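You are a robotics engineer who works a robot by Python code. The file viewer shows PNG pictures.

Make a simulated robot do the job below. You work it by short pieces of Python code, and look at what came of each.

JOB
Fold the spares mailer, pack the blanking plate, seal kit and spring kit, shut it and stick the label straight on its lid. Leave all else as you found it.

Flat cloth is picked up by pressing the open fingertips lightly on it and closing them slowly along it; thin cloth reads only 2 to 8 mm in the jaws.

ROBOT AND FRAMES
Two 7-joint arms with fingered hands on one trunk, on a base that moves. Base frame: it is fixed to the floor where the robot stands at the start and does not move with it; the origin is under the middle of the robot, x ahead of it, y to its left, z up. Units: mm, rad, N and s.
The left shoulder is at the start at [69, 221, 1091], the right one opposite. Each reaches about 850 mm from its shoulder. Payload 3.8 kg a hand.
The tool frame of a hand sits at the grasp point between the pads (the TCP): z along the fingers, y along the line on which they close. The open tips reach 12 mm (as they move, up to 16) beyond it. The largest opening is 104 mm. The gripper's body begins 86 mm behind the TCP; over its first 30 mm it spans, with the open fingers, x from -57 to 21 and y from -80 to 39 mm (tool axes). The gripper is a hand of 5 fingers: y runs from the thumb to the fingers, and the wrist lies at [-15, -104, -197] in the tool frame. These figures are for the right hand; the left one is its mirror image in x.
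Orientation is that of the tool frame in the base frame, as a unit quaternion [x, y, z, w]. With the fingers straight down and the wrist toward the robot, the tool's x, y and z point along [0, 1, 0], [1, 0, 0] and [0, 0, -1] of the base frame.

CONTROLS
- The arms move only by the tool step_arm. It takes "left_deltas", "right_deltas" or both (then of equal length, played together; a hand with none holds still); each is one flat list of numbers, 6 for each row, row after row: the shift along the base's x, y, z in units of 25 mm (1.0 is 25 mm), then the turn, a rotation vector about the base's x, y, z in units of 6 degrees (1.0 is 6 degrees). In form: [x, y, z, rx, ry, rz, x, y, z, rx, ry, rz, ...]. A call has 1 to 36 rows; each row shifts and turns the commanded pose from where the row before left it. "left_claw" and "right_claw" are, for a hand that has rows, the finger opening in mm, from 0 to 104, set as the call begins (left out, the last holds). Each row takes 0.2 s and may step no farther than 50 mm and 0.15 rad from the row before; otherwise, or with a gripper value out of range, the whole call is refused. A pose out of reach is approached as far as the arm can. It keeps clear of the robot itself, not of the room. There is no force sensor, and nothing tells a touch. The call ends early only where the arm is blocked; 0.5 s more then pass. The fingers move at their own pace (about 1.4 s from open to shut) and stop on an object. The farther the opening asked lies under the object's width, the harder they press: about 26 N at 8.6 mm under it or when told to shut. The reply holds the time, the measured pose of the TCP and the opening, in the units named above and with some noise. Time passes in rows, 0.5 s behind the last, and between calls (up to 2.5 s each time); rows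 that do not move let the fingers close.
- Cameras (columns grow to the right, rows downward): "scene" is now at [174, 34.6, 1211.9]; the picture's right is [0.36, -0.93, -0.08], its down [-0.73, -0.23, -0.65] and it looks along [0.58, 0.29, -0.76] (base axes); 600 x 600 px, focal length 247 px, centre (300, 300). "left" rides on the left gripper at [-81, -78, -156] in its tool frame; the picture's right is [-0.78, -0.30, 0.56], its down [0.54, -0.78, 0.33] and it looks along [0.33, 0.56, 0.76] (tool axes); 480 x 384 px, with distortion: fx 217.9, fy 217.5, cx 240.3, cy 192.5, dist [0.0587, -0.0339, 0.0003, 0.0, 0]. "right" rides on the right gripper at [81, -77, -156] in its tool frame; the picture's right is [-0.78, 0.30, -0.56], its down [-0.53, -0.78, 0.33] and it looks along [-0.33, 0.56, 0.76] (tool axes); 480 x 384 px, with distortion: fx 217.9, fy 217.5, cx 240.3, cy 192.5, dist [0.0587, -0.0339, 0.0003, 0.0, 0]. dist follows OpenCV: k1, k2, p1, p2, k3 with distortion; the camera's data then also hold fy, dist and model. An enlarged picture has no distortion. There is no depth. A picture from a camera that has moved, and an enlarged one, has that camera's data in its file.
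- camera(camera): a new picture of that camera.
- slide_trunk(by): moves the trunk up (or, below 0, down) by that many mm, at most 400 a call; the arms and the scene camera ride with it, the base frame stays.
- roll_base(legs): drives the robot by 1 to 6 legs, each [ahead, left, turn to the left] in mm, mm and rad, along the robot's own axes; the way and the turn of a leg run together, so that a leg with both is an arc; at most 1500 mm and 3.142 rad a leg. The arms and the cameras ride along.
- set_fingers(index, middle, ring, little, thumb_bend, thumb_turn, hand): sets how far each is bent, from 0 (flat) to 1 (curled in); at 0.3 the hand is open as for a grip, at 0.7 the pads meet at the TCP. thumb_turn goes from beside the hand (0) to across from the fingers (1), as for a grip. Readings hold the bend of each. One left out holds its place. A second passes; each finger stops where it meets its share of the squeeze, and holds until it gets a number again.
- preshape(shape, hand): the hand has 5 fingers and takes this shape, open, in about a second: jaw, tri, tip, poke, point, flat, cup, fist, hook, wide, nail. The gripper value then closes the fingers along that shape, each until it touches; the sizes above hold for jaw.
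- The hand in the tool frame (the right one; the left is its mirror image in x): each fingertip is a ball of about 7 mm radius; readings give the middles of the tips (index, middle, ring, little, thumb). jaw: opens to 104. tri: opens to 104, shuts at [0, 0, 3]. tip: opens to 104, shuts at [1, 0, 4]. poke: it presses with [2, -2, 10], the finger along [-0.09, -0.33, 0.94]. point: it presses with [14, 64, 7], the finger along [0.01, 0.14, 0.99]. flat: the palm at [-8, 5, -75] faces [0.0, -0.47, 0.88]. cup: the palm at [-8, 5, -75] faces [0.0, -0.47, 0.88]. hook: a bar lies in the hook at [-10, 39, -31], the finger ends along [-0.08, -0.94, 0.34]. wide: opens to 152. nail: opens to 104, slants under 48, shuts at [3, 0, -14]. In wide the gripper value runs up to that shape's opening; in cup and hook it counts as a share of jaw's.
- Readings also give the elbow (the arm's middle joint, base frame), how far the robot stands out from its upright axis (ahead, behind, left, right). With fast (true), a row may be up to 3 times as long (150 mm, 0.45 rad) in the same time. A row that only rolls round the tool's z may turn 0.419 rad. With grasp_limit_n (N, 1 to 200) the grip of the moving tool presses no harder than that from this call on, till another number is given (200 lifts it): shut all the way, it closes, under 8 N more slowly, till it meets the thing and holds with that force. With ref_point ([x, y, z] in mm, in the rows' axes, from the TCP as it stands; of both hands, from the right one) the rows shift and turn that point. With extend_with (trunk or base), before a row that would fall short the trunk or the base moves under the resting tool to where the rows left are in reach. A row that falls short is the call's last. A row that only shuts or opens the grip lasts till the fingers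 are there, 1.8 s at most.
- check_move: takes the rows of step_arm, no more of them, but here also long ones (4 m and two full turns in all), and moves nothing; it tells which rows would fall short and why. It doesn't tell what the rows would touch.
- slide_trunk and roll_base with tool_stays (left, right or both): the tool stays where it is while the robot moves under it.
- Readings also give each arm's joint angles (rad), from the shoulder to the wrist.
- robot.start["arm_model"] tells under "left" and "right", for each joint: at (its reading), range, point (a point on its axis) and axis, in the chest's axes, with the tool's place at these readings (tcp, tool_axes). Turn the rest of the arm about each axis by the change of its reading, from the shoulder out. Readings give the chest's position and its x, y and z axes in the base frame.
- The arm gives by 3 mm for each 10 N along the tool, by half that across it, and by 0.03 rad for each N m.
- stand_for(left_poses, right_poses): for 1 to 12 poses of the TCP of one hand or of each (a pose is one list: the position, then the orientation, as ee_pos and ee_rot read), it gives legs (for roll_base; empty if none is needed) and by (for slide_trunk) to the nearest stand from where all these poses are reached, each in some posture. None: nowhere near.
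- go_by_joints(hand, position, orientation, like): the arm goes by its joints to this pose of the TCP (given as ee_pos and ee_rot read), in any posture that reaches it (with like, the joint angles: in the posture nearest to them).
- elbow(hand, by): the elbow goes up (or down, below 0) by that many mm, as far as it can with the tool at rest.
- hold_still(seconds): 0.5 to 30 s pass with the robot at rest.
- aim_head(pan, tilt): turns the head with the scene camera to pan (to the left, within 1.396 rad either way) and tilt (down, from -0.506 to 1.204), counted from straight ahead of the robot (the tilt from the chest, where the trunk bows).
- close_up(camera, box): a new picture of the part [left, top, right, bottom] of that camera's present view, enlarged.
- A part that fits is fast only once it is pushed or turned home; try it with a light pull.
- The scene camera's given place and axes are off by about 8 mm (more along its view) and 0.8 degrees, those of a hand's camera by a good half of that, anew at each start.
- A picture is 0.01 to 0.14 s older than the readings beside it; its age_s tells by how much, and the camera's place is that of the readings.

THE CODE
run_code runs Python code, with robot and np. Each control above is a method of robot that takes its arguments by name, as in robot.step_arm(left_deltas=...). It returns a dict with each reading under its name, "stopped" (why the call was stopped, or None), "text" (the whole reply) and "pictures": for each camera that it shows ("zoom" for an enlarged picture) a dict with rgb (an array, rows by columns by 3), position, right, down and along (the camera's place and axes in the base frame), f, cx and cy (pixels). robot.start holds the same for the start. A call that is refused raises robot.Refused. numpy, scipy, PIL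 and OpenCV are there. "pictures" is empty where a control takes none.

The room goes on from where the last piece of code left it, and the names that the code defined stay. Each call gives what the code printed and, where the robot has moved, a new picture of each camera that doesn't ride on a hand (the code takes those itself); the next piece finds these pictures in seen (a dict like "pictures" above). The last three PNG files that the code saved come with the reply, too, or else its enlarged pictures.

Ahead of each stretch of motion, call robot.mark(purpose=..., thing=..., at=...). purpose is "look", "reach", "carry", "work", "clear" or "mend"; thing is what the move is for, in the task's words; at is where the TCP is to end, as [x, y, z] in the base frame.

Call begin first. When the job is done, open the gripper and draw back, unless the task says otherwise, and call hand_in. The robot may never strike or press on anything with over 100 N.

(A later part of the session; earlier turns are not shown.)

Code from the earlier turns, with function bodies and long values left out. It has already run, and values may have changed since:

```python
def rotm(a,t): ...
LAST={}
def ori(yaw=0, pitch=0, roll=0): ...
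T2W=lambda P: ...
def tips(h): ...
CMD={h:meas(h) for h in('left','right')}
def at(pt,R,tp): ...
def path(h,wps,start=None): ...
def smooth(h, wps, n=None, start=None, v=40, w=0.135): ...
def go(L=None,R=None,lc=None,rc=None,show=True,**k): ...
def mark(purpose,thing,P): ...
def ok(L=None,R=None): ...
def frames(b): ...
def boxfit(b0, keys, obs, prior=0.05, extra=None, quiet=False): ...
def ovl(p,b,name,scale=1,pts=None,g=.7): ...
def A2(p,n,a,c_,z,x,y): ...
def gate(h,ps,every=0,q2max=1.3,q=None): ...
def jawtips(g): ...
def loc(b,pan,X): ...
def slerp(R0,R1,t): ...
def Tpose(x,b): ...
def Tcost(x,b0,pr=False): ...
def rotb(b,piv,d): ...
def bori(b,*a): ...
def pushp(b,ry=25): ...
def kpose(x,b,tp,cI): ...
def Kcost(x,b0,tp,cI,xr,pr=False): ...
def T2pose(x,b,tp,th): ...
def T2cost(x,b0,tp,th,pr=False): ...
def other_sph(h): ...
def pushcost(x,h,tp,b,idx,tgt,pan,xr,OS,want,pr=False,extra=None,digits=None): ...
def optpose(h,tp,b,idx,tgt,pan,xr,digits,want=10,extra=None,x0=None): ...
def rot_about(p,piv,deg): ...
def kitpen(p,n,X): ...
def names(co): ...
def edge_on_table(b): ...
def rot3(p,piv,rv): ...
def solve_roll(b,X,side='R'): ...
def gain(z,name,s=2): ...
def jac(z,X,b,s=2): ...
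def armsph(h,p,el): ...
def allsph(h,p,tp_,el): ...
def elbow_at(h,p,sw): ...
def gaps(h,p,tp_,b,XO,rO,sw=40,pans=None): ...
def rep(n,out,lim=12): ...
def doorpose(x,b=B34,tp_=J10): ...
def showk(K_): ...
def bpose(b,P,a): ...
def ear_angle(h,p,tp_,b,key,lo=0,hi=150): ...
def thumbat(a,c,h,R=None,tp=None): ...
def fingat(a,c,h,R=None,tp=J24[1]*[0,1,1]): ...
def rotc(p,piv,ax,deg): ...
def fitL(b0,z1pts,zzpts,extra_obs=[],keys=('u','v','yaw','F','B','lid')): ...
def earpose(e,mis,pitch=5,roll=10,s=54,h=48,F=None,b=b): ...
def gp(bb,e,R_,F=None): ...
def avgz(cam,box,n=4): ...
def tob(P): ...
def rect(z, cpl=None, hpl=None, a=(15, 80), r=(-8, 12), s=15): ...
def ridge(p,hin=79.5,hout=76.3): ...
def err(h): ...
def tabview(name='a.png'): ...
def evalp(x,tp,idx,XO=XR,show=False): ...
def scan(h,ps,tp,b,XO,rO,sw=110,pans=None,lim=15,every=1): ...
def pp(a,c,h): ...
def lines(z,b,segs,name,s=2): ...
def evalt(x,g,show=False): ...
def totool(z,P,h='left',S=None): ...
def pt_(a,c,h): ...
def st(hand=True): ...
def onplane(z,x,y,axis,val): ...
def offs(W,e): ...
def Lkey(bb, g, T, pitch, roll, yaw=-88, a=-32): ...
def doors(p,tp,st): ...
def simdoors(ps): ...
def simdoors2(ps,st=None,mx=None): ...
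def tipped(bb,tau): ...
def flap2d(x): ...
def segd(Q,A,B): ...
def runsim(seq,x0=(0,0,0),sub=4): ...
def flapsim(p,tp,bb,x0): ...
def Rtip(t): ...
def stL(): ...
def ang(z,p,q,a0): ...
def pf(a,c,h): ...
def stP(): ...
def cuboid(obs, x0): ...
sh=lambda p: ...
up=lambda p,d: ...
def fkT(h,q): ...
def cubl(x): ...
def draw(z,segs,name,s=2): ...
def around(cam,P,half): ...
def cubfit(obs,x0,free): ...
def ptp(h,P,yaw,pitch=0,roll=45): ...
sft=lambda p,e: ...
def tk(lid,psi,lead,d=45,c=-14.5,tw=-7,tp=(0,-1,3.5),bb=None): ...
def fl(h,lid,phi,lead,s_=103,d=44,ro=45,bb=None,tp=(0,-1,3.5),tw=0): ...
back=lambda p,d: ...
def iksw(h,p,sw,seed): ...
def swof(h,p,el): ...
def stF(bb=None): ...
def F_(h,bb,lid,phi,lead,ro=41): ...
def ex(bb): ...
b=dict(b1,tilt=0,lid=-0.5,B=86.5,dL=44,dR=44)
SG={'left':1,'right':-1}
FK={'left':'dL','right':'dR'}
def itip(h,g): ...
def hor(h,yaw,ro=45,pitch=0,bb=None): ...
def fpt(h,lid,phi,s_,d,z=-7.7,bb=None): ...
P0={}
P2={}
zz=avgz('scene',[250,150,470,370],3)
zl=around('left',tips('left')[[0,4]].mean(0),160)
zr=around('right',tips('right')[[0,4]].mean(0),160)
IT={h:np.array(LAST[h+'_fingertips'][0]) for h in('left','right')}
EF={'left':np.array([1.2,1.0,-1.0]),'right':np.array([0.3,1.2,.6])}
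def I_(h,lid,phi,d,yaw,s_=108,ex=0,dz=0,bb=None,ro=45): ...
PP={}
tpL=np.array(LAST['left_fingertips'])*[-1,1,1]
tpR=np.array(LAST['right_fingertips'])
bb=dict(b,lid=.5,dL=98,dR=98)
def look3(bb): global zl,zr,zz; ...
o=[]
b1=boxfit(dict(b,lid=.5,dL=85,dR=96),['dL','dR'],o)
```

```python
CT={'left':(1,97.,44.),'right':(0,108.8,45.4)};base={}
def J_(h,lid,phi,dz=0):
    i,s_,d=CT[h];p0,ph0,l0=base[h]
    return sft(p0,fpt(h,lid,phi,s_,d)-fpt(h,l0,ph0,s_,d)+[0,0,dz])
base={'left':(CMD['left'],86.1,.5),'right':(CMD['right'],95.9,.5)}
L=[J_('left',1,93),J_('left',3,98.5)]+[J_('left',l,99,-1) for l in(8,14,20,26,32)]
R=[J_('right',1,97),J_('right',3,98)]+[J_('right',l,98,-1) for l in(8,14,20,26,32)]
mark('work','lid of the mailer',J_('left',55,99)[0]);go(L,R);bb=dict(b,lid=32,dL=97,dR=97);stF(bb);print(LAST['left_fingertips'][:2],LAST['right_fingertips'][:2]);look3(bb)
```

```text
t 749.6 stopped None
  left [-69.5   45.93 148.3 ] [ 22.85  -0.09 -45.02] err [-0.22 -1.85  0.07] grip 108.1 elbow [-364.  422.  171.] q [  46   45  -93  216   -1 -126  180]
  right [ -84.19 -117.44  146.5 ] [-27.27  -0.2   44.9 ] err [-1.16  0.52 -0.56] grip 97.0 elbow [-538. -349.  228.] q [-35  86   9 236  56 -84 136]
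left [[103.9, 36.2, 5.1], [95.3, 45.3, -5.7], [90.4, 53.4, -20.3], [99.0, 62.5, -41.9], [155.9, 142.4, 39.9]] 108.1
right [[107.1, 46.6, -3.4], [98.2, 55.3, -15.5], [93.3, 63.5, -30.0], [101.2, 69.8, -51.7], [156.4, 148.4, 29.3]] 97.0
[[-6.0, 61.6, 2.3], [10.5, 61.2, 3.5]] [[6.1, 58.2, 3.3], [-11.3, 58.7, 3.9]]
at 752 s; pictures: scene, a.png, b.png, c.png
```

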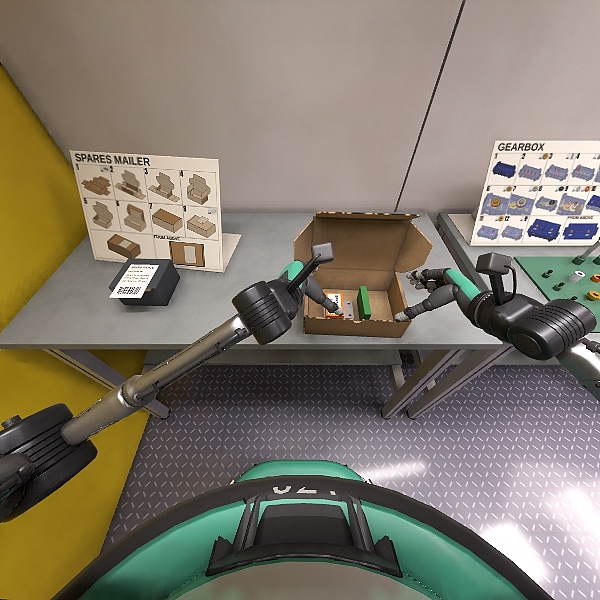

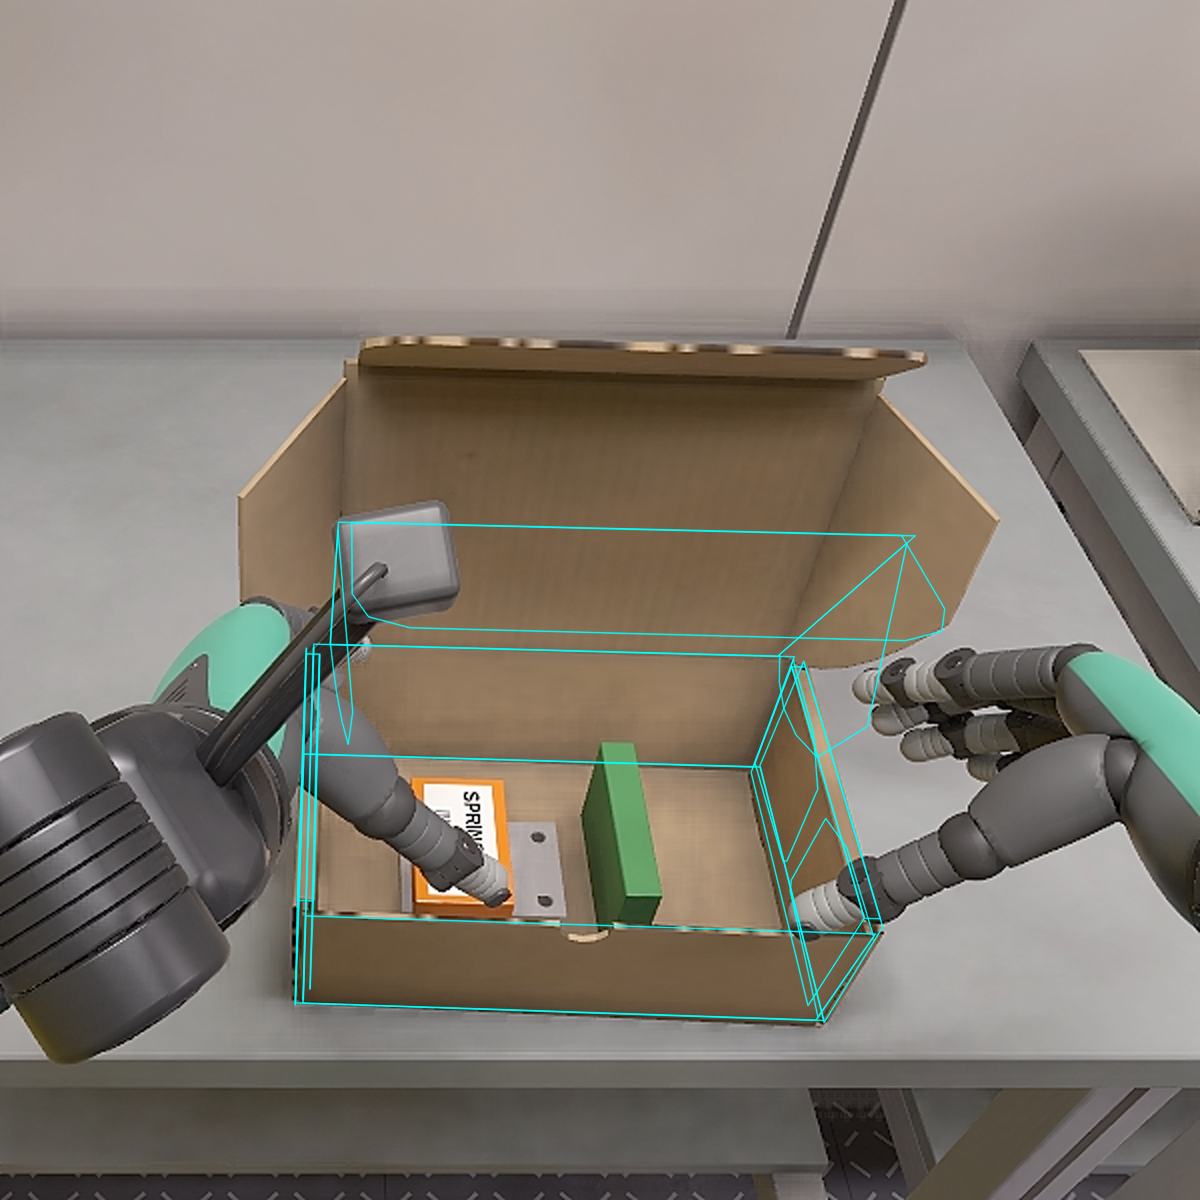

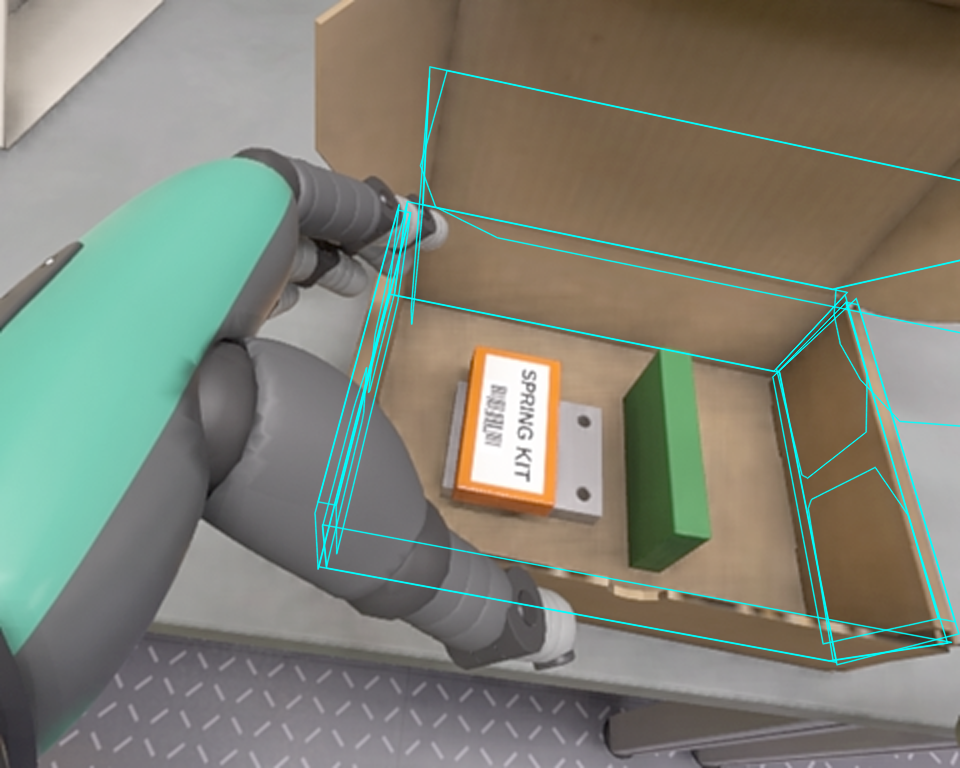

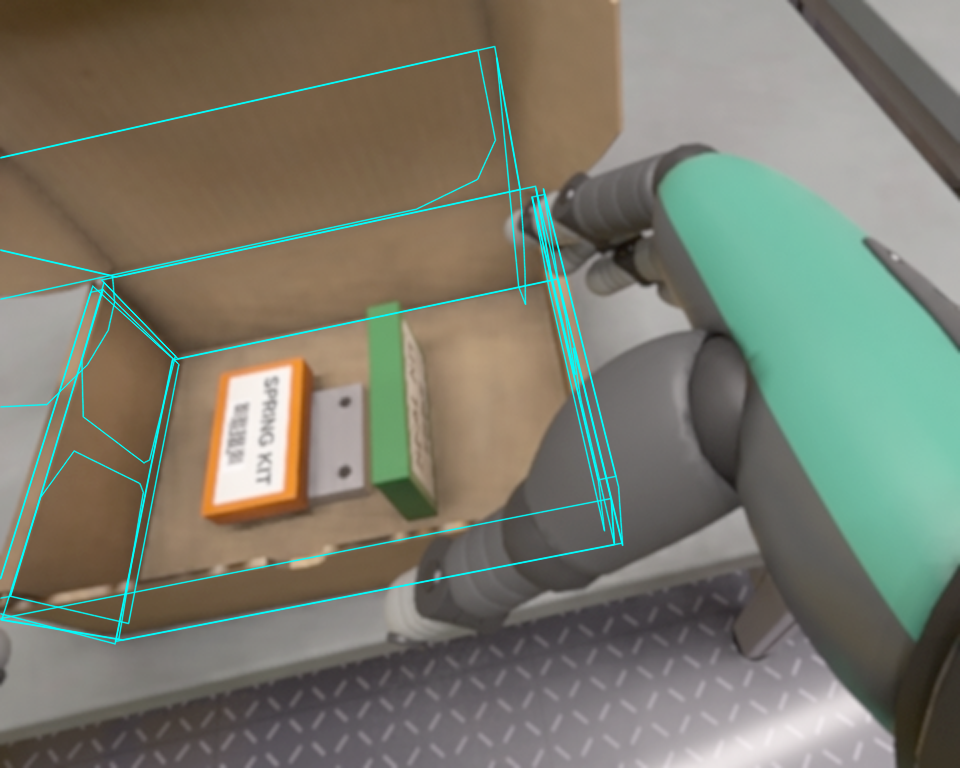

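```python
o=[]
A2(zz,'lid',299,107.5,0,346,363);A2(zz,'lid',299,-107.5,0,883,381);A2(zz,'dL',268,173.5,0,240,497);A2(zz,'dR',268,-173.5,0,996,519)
A2(zz,'oL',-77,119,-1.3,297,1007);A2(zz,'oR',-77,-119,-1.3,823,1025);A2(zz,'oL',-77,194.5,0,296,912);A2(zz,'oR',-77,-194.5,0,881,932);A2(zz,'tuck',368,83,0,395,341)
A2(zl,'dL',268,173.5,0,317,22);A2(zl,'dL',216,173.5,0,317,149);A2(zr,'dR',216,-173.5,0,621,130);A2(zr,'dR',268,-173.5,0,617,2)
b=boxfit(dict(b,lid=0,dL=56,dR=50),['u','v','yaw','lid','dL','dR','tuck'],o);fb=frames(b)['base'];Mi=np.linalg.inv(fb)
def ttip(h,g): return jawtips(g)[4]*([-1,1,1] if h=='left' else 1)
def G_(h,lid,phi,d=43,z=-7.7,s_=103,yaw=-28,ro=45,g=46,lag=0,bb=None,dz=0):
    bb=bb or b;s=SG[h];Rl=rotm([0,0,1],np.radians(bb['yaw']))@rotm([0,-1,0],np.radians(bb['B']-90+lid-lag))
    return sft(at(fpt(h,lid,phi,s_,d,z,bb),Rl@ori(s*yaw,0,-s*ro),ttip(h,g)),[0,0,dz])
PA={};PB={};PC={}
for h in('left','right'):
    s=SG[h];ph=b[FK[h]];c0=CMD[h];pre=G_(h,b['lid'],ph,48,-17)
    PA[h]=smooth(h,[(c0[0]+[5,s*55,15],slerp(c0[1],pre[1],.15)),(pre[0]+[-35,s*48,2],slerp(c0[1],pre[1],.7)),(pre[0]+[3,s*14,0],pre[1]),pre],v=30)
    PB[h]=smooth(h,[G_(h,b['lid'],ph+3,47),G_(h,b['lid'],78,45),G_(h,b['lid'],97)],start=pre,v=9)
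    PC[h]=smooth(h,[G_(h,l,97) for l in(15,30,43,56)],start=PB[h][-1],v=12)
    gate(h,PA[h]+PB[h]+PC[h],4)
    scan(h,PA[h],lambda i:jawtips(max(46,100-15*i)),b,None,None,sw=45,lim=20)
    for l in(b['lid'],56): 
        p=G_(h,l,97);scan(h,[p],jawtips(46),dict(b,lid=l,dL=97,dR=97),None,None,sw=45,lim=30);print(loc(dict(b,lid=l),'lid',(jawtips(46)*[-s,1,1])@p[1].T+p[0]).round(1).tolist())
ok(PA['left']+PB['left']+PC['left'],PA['right']+PB['right']+PC['right'])
```

```text
{'u': -15.5, 'v': -33.3, 'yaw': -2.5, 'lid': -0.3, 'dL': 53.1, 'dR': 51.3, 'tuck': 55.4}
res [ 1.5  3.   1.4  0.7  3.1  2.2  1.2  0.8 10.   0.4  0.8  1.2  0.4]
   0 [  45.   59.  -86.  221.   14. -116.  173.] elbow [-373.  460.  189.] wd [333.]
   4 [ 78.  80. -84. 181. 118. -80.  91.] elbow [-329.  509.  267.] wd [430.]
   8 [ 111.   35.  -88.   97.  170. -112.    4.] elbow [-236.  395.  296.] wd [576.]
   12 [ 108.   35.  -91.  108.  166. -106.   14.] elbow [-239.  394.  289.] wd [562.]
   16 [ 90.  53. -92. 150. 149. -77.  13.] elbow [-280.  443.  258.] wd [494.]
   20 [ 66.  67. -94. 178. 128. -36.  -7.] elbow [-336.  480.  229.] wd [438.]
   22 [  66.   75. -109.  180.  146.   -6.  -41.] elbow [-346.  495.  235.] wd [432.]
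left end q [  66.   75. -109.  180.  146.   -6.  -41.] bad []
0 [-57. 110. 155.] [ 19.  -0. -45.] 333.0 {}
1 [-55. 133. 161.] [ 15.  -1. -45.] 329.0 {}
2 [-42. 149. 168.] [  8.  -1. -45.] 345.0 {}
3 [-16. 165. 174.] [  1.  -2. -45.] 382.0 {'dL': ('indextip', 11.4)}
4 [ 16. 176. 179.] [ -6.  -2. -46.] 430.0 {'dL': ('indextip', 15.3)}
5 [ 45. 183. 181.] [-13.  -2. -46.] 478.0 {}
6 [ 67. 179. 181.] [-20.  -3. -46.] 522.0 {}
7 [ 86. 161. 180.] [-27.  -3. -47.] 563.0 {}
8 [ 88. 137. 179.] [-31.  -3. -47.] 576.0 {'lid': ('indextip', 16.7), 'dL': ('thumbtip', 8.3)}
0 [ 72.  97. 180.] [-31.  -3. -47.] 563.0 {'lid': ('indextip', -0.6), 'tuck': ('index', 27.5), 'dL': ('thumbtip', -1.0)}
[[257.5, 76.9, -7.9], [245.2, 87.2, -13.4], [236.4, 99.5, -21.1], [236.5, 118.4, -30.9], [254.0, 109.9, 43.6]]
0 [-12.  97. 126.] [-44.  44. -14.] 432.0 {'lid': ('indextip', -0.6), 'tuck': ('index', 27.5), 'dL': ('thumbtip', -1.0), 'eFL': ('thumbtip', 23.3), 'oL': ('thumbtip', 20.2), 'sL': ('thumbtip', 18.9), 'iL': ('thumbtip', 18.9)}
[[257.5, 76.9, -7.9], [245.2, 87.2, -13.4], [236.4, 99.5, -21.1], [236.5, 118.4, -30.9], [254.0, 109.9, 43.6]]
   0 [-44. 100.  23. 229.  83. -71. 123.] elbow [-539. -375.  268.] wd [313.]
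   4 [ 33. 117. -28. 162. 186. -89.  20.] elbow [-431. -391.  307.] wd [472.]
   8 [ 104.   65.  -56.   79.  175. -146.  -29.] elbow [-277. -291.  306.] wd [596.]
   12 [  93.   70.  -55.  100.  176. -139.  -17.] elbow [-296. -303.  290.] wd [573.]
   16 [  69.   82.  -45.  135.  180. -117.  -23.] elbow [-346. -330.  265.] wd [522.]
   20 [ 20.  89. -17. 169. 192. -84. -66.] elbow [-434. -349.  235.] wd [457.]
   23 [  -5.   70.    3.  174.  203.  -80. -119.] elbow [-484. -315.  192.] wd [445.]
right end q [  -5.   70.    3.  174.  203.  -80. -119.] bad [(3, np.float64(0.0), np.float64(1.42), np.float64(0.45))]
0 [ -61. -119.  154.] [-23.  -0.  45.] 313.0 {}
1 [ -56. -142.  160.] [-19.  -1.  45.] 334.0 {}
2 [ -42. -158.  167.] [-13.  -1.  45.] 370.0 {}
3 [ -14. -172.  173.] [-6. -2. 45.] 419.0 {'dR': ('indextip', 15.5)}
4 [  19. -182.  178.] [ 1. -2. 46.] 472.0 {'dR': ('indextip', 19.7)}
5 [  48. -187.  181.] [ 7. -2. 46.] 521.0 {}
6 [  71. -182.  181.] [15. -3. 46.] 561.0 {}
7 [  90. -163.  180.] [22. -3. 47.] 594.0 {}
8 [  89. -138.  179.] [26. -3. 47.] 596.0 {'lid': ('indextip', 18.3), 'dR': ('thumbtip', 8.3)}
0 [ 72. -97. 180.] [26. -3. 47.] 567.0 {'lid': ('indextip', -0.6), 'tuck': ('index', 27.5), 'dR': ('thumbtip', -1.0)}
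[[257.5, -76.9, -7.9], [245.2, -87.2, -13.4], [236.4, -99.5, -21.1], [236.5, -118.4, -30.9], [254.0, -109.9, 43.6]]
0 [-12. -97. 126.] [39. 44. 14.] 445.0 {'lid': ('indextip', -0.6), 'tuck': ('index', 27.5), 'dR': ('thumbtip', -1.0), 'eFR': ('thumbtip', 23.3), 'oR': ('thumbtip', 20.2), 'sR': ('thumbtip', 18.9), 'iR': ('thumbtip', 18.9)}
[[257.5, -76.9, -7.9], [245.2, -87.2, -13.4], [236.4, -99.5, -21.1], [236.5, -118.4, -30.9], [254.0, -109.9, 43.6]]
check 24 rows: every row is in reach
left fingertips at the last pose, as now bent (base frame): [[660.0, -8.0, 1021.0], [669.0, 6.0, 1017.0], [677.0, 21.0, 1017.0], [673.0, 44.0, 1025.0], [583.0, 34.0, 936.0]]
right fingertips at the last pose, as now bent (base frame): [[693.0, -131.0, 1017.0], [709.0, -136.0, 1014.0], [724.0, -146.0, 1014.0], [734.0, -166.0, 1023.0], [654.0, -204.0, 934.0]]
at 754 s; pictures: scene
```

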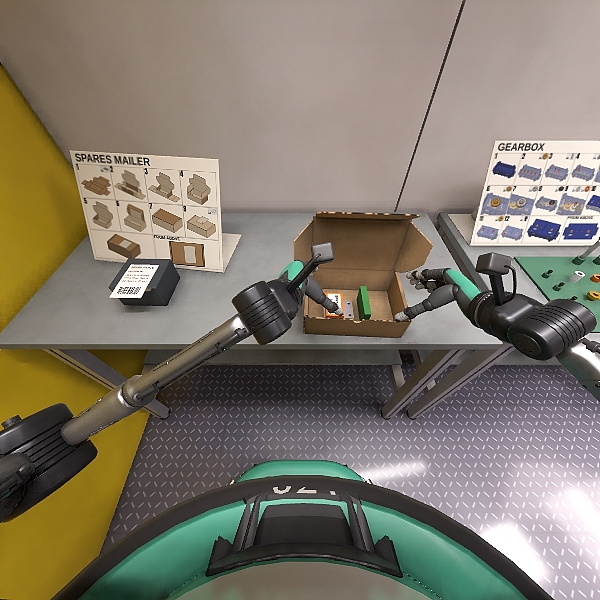

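```python
EF={'left':np.array([.3,.5,-1.0]),'right':np.array([0.5,.5,.6])}
for h in('left','right'):
    s=SG[h];ph=b[FK[h]];c0=CMD[h];pre=sft(G_(h,b['lid'],ph,48,-15,s_=105),EF[h])
    PA[h]=smooth(h,[(c0[0]+[0,s*62,15],slerp(c0[1],pre[1],.15)),(pre[0]+[-38,s*54,2],slerp(c0[1],pre[1],.7)),(pre[0]+[2,s*15,0],pre[1]),pre],v=30,n=11)
    scan(h,PA[h],lambda i:jawtips(max(46,100-15*i)),b,None,None,sw=45,lim=14,every=1) if h=='left' else 0
robot.mark(purpose='mend',thing='dust flaps and lid of the mailer',at=[float(x) for x in T2W(PA['left'][-1][0])])
go(PA['left'],PA['right'],lc=46,rc=46);stF();print(LAST['left_fingertips'],LAST['right_fingertips']);look3(b)
```

```text
0 [-58. 106. 153.] [ 20.  -0. -45.] 333.0 {}
1 [-59. 129. 158.] [ 17.  -0. -45.] 325.0 {}
2 [-59. 144. 163.] [ 13.  -1. -45.] 324.0 {}
3 [-47. 158. 169.] [  7.  -1. -45.] 341.0 {}
4 [-24. 170. 174.] [  1.  -2. -45.] 374.0 {}
5 [  4. 180. 179.] [ -4.  -2. -46.] 415.0 {}
6 [ 31. 186. 182.] [-10.  -2. -46.] 457.0 {}
7 [ 52. 188. 182.] [-16.  -3. -46.] 495.0 {}
8 [ 72. 177. 182.] [-22.  -3. -46.] 534.0 {}
9 [ 87. 158. 181.] [-28.  -3. -47.] 568.0 {}
10 [ 87. 136. 181.] [-31.  -3. -47.] 575.0 {'dL': ('thumbtip', 6.9)}
t 757.3 stopped None
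  left [ 75.91  97.24 183.7 ] [-30.56  -3.56 -46.86] err [-1.25 -1.38  1.69] grip 44.9 elbow [-235.  390.  289.] q [ 108   34  -82  100  164 -114    7]
  right [  66.34 -172.97  183.1 ] [25.37 -3.62 46.65] err [-0.38 -0.15 -0.42] grip 46.0 elbow [-278. -291.  299.] q [ 102   65  -52   82  172 -147  -26]
left [[108.8, -13.2, -18.1], [97.1, -11.4, -30.2], [87.7, -10.2, -44.1], [85.0, -7.2, -64.8], [105.4, 48.3, -13.5]] 44.9
right [[108.0, -13.5, -21.8], [96.3, -10.2, -32.8], [87.6, -9.5, -47.4], [85.6, -7.1, -66.5], [105.1, 47.7, -14.3]] 46.0
[[-6.0, 30.3, 3.9], [11.0, 30.5, 3.5], [27.4, 31.5, 0.3], [44.1, 31.8, -12.6], [0.1, -31.1, 2.9]] [[5.3, 30.4, 3.7], [-11.0, 29.3, 3.9], [-27.4, 31.4, -0.1], [-42.4, 32.7, -12.2], [0.1, -31.1, 3.0]]
at 757 s; pictures: scene, a.png, b.png, c.png
```

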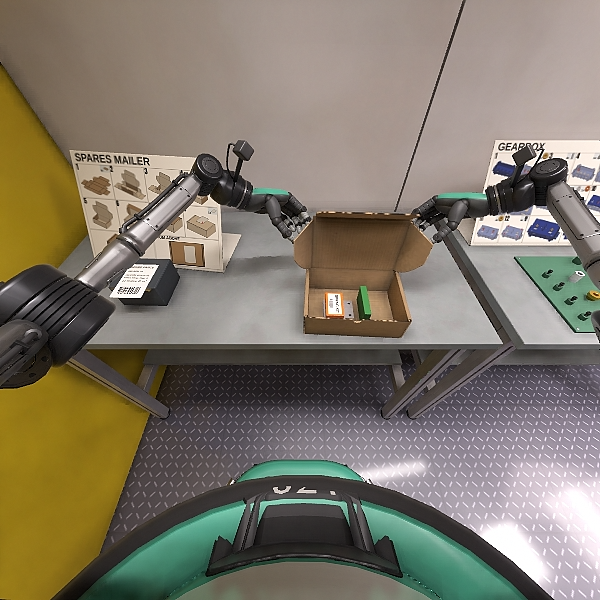

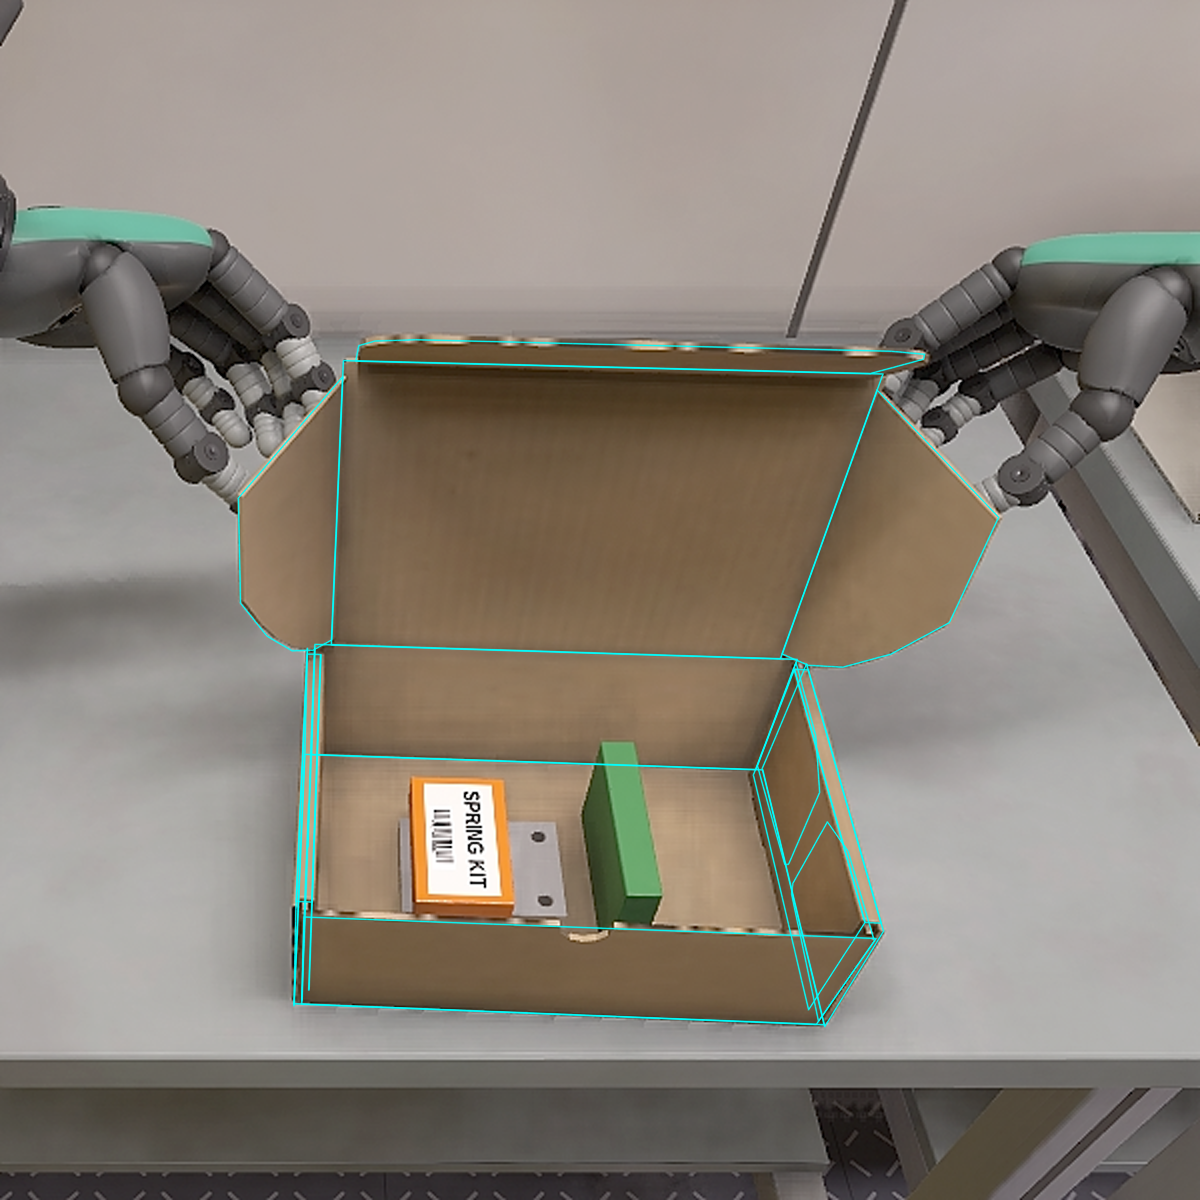

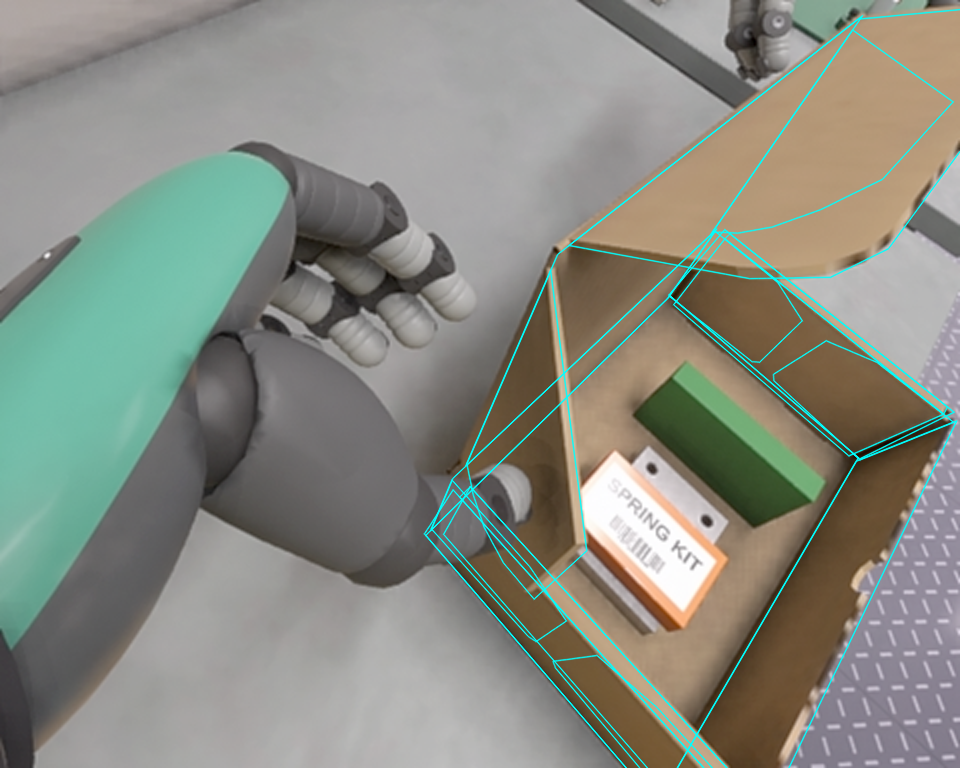

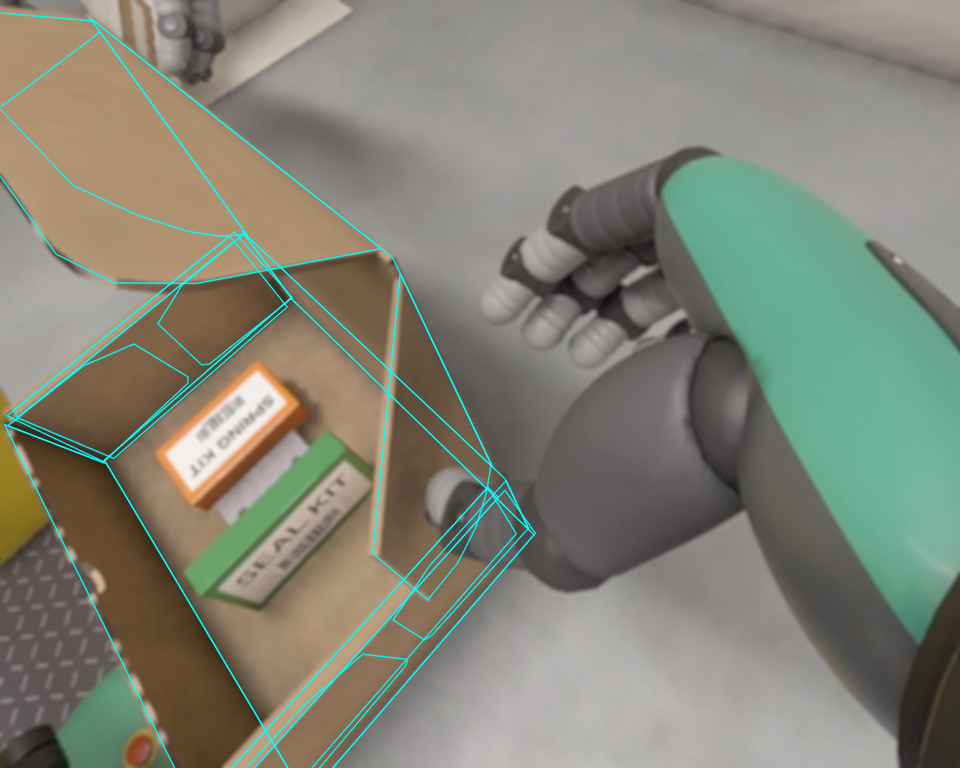

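```python
EF={'left':np.array([1.2,1.2,-1.6]),'right':np.array([0.5,.5,.4])}
GG=lambda h,l,ph,**k:sft(G_(h,l,ph,**{**dict(s_=105),**k}),EF[h])
for h in('left','right'):
    ph=b[FK[h]];l0=b['lid']
    PB[h]=smooth(h,[GG(h,l0,ph+3,d=47),GG(h,l0,78,d=45),GG(h,l0,96,z=-7)],v=9,n=7)+[GG(h,4,97,z=-7,dz=-2,lag=1),GG(h,9,97,z=-7,dz=-3,lag=3),GG(h,14,97,z=-7,dz=-3,lag=4.5)]
mark('work','dust flaps and lid of the mailer',GG('left',56,97)[0]);go(PB['left'],PB['right']);bb=dict(b,lid=14,dL=97,dR=97);stF(bb);print(LAST['left_fingertips'],LAST['right_fingertips']);look3(bb)
```

```text
t 759.7 stopped None
  left [ 35.13  61.85 174.4 ] [-30.63   5.36 -41.84] err [-1.27 -0.15  2.58] grip 45.8 elbow [-268.  424.  262.] q [ 94  45 -88 137 152 -92  17]
  right [  26.35 -131.45  173.1 ] [25.68  5.22 41.88] err [-0.88 -0.44 -0.72] grip 46.5 elbow [-344. -327.  261.] q [  68   80  -43  134  177 -122  -19]
left [[101.8, -4.5, 32.1], [90.2, -10.3, 21.2], [80.4, -18.4, 10.3], [77.0, -30.4, -6.7], [103.4, 44.0, -7.7]] 45.8
right [[100.6, -3.7, 31.9], [88.7, -8.5, 21.8], [79.3, -17.8, 11.1], [76.6, -29.7, -3.9], [101.6, 44.3, -6.9]] 46.5
[[-5.9, 31.2, 4.4], [11.0, 30.5, 3.5], [27.4, 31.5, 0.3], [44.1, 31.8, -12.6], [-0.8, -31.3, 2.8]] [[5.3, 30.4, 3.7], [-11.0, 29.3, 3.9], [-27.4, 31.4, -0.1], [-42.4, 32.7, -12.2], [0.1, -31.1, 3.0]]
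at 760 s; pictures: scene, a.png, b.png, c.png
```

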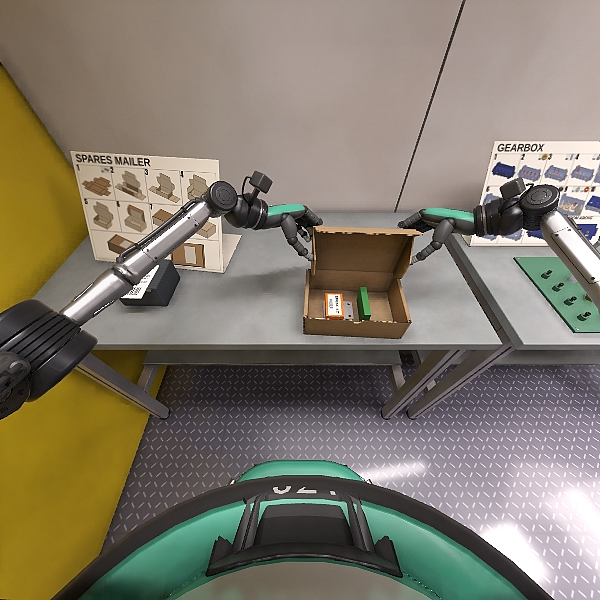

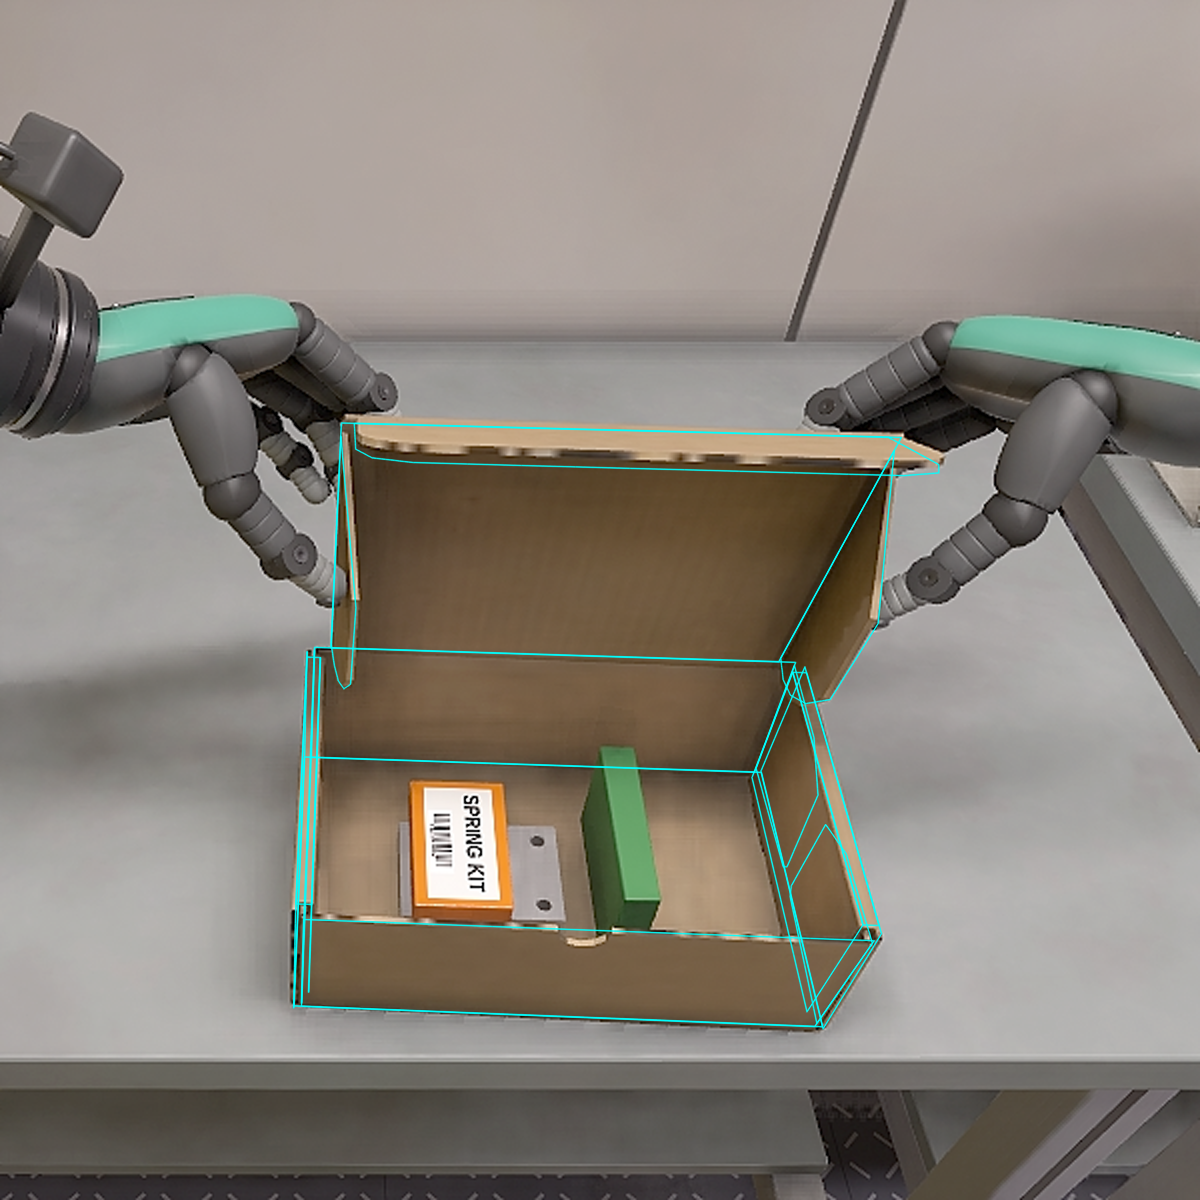

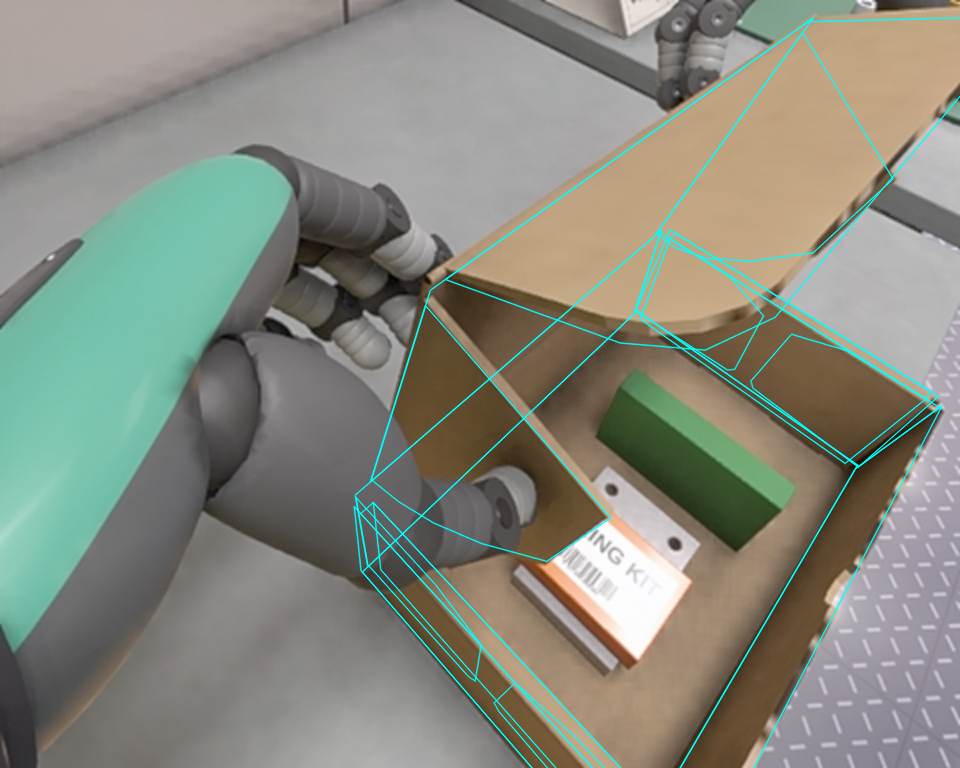

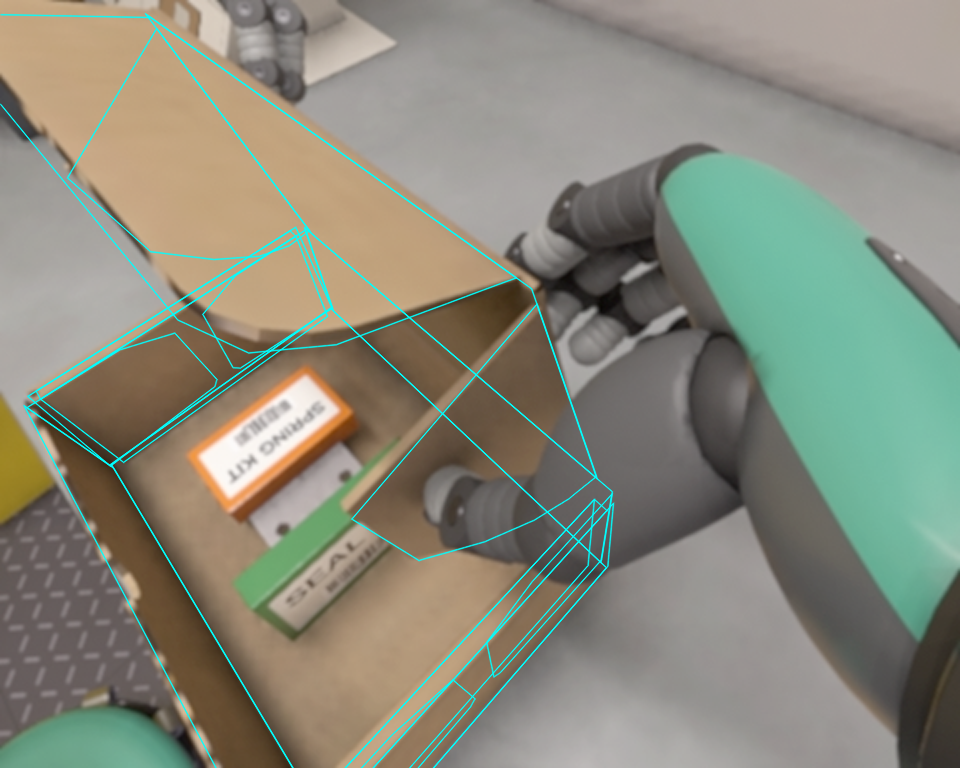

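```python
b['u']-=1.2
for h in('left','right'): PC[h]=[GG(h,l,97,z=-7,dz=-2.5,lag=l*.32) for l in(19,24,29,34,39)]
go(PC['left'],PC['right']);bb=dict(b,lid=38,dL=97,dR=97,tuck=53);stF(bb);print(LAST['left_fingertips'],LAST['right_fingertips']);look3(bb)
```

```text
t 761.2 stopped None
  left [ -2.25  62.93 148.7 ] [-32.32  20.03 -33.58] err [-0.39 -0.7   3.54] grip 47.0 elbow [-312.  459.  229.] q [ 73  59 -88 167 134 -65  11]
  right [ -10.99 -130.59  147.6 ] [27.39 20.15 33.88] err [ 0.03 -1.21  0.44] grip 45.9 elbow [-418. -348.  240.] q [ 29  88 -22 163 184 -95 -46]
left [[95.7, -2.2, 31.2], [83.5, -7.2, 21.3], [72.9, -14.0, 10.2], [68.4, -25.5, -7.0], [103.1, 44.7, -9.5]] 47.0
right [[95.0, -2.1, 30.9], [82.7, -5.3, 20.7], [72.4, -13.3, 9.8], [68.3, -24.7, -5.2], [102.4, 45.6, -7.7]] 45.9
[[-5.5, 29.9, 4.1], [11.0, 30.5, 3.5], [27.4, 31.5, 0.3], [44.1, 31.8, -12.6], [1.3, -32.2, 1.8]] [[5.3, 30.4, 3.7], [-11.0, 29.3, 3.9], [-27.4, 31.4, -0.1], [-42.4, 32.7, -12.2], [0.1, -31.1, 3.0]]
at 761 s; pictures: scene, a.png, b.png, c.png
```

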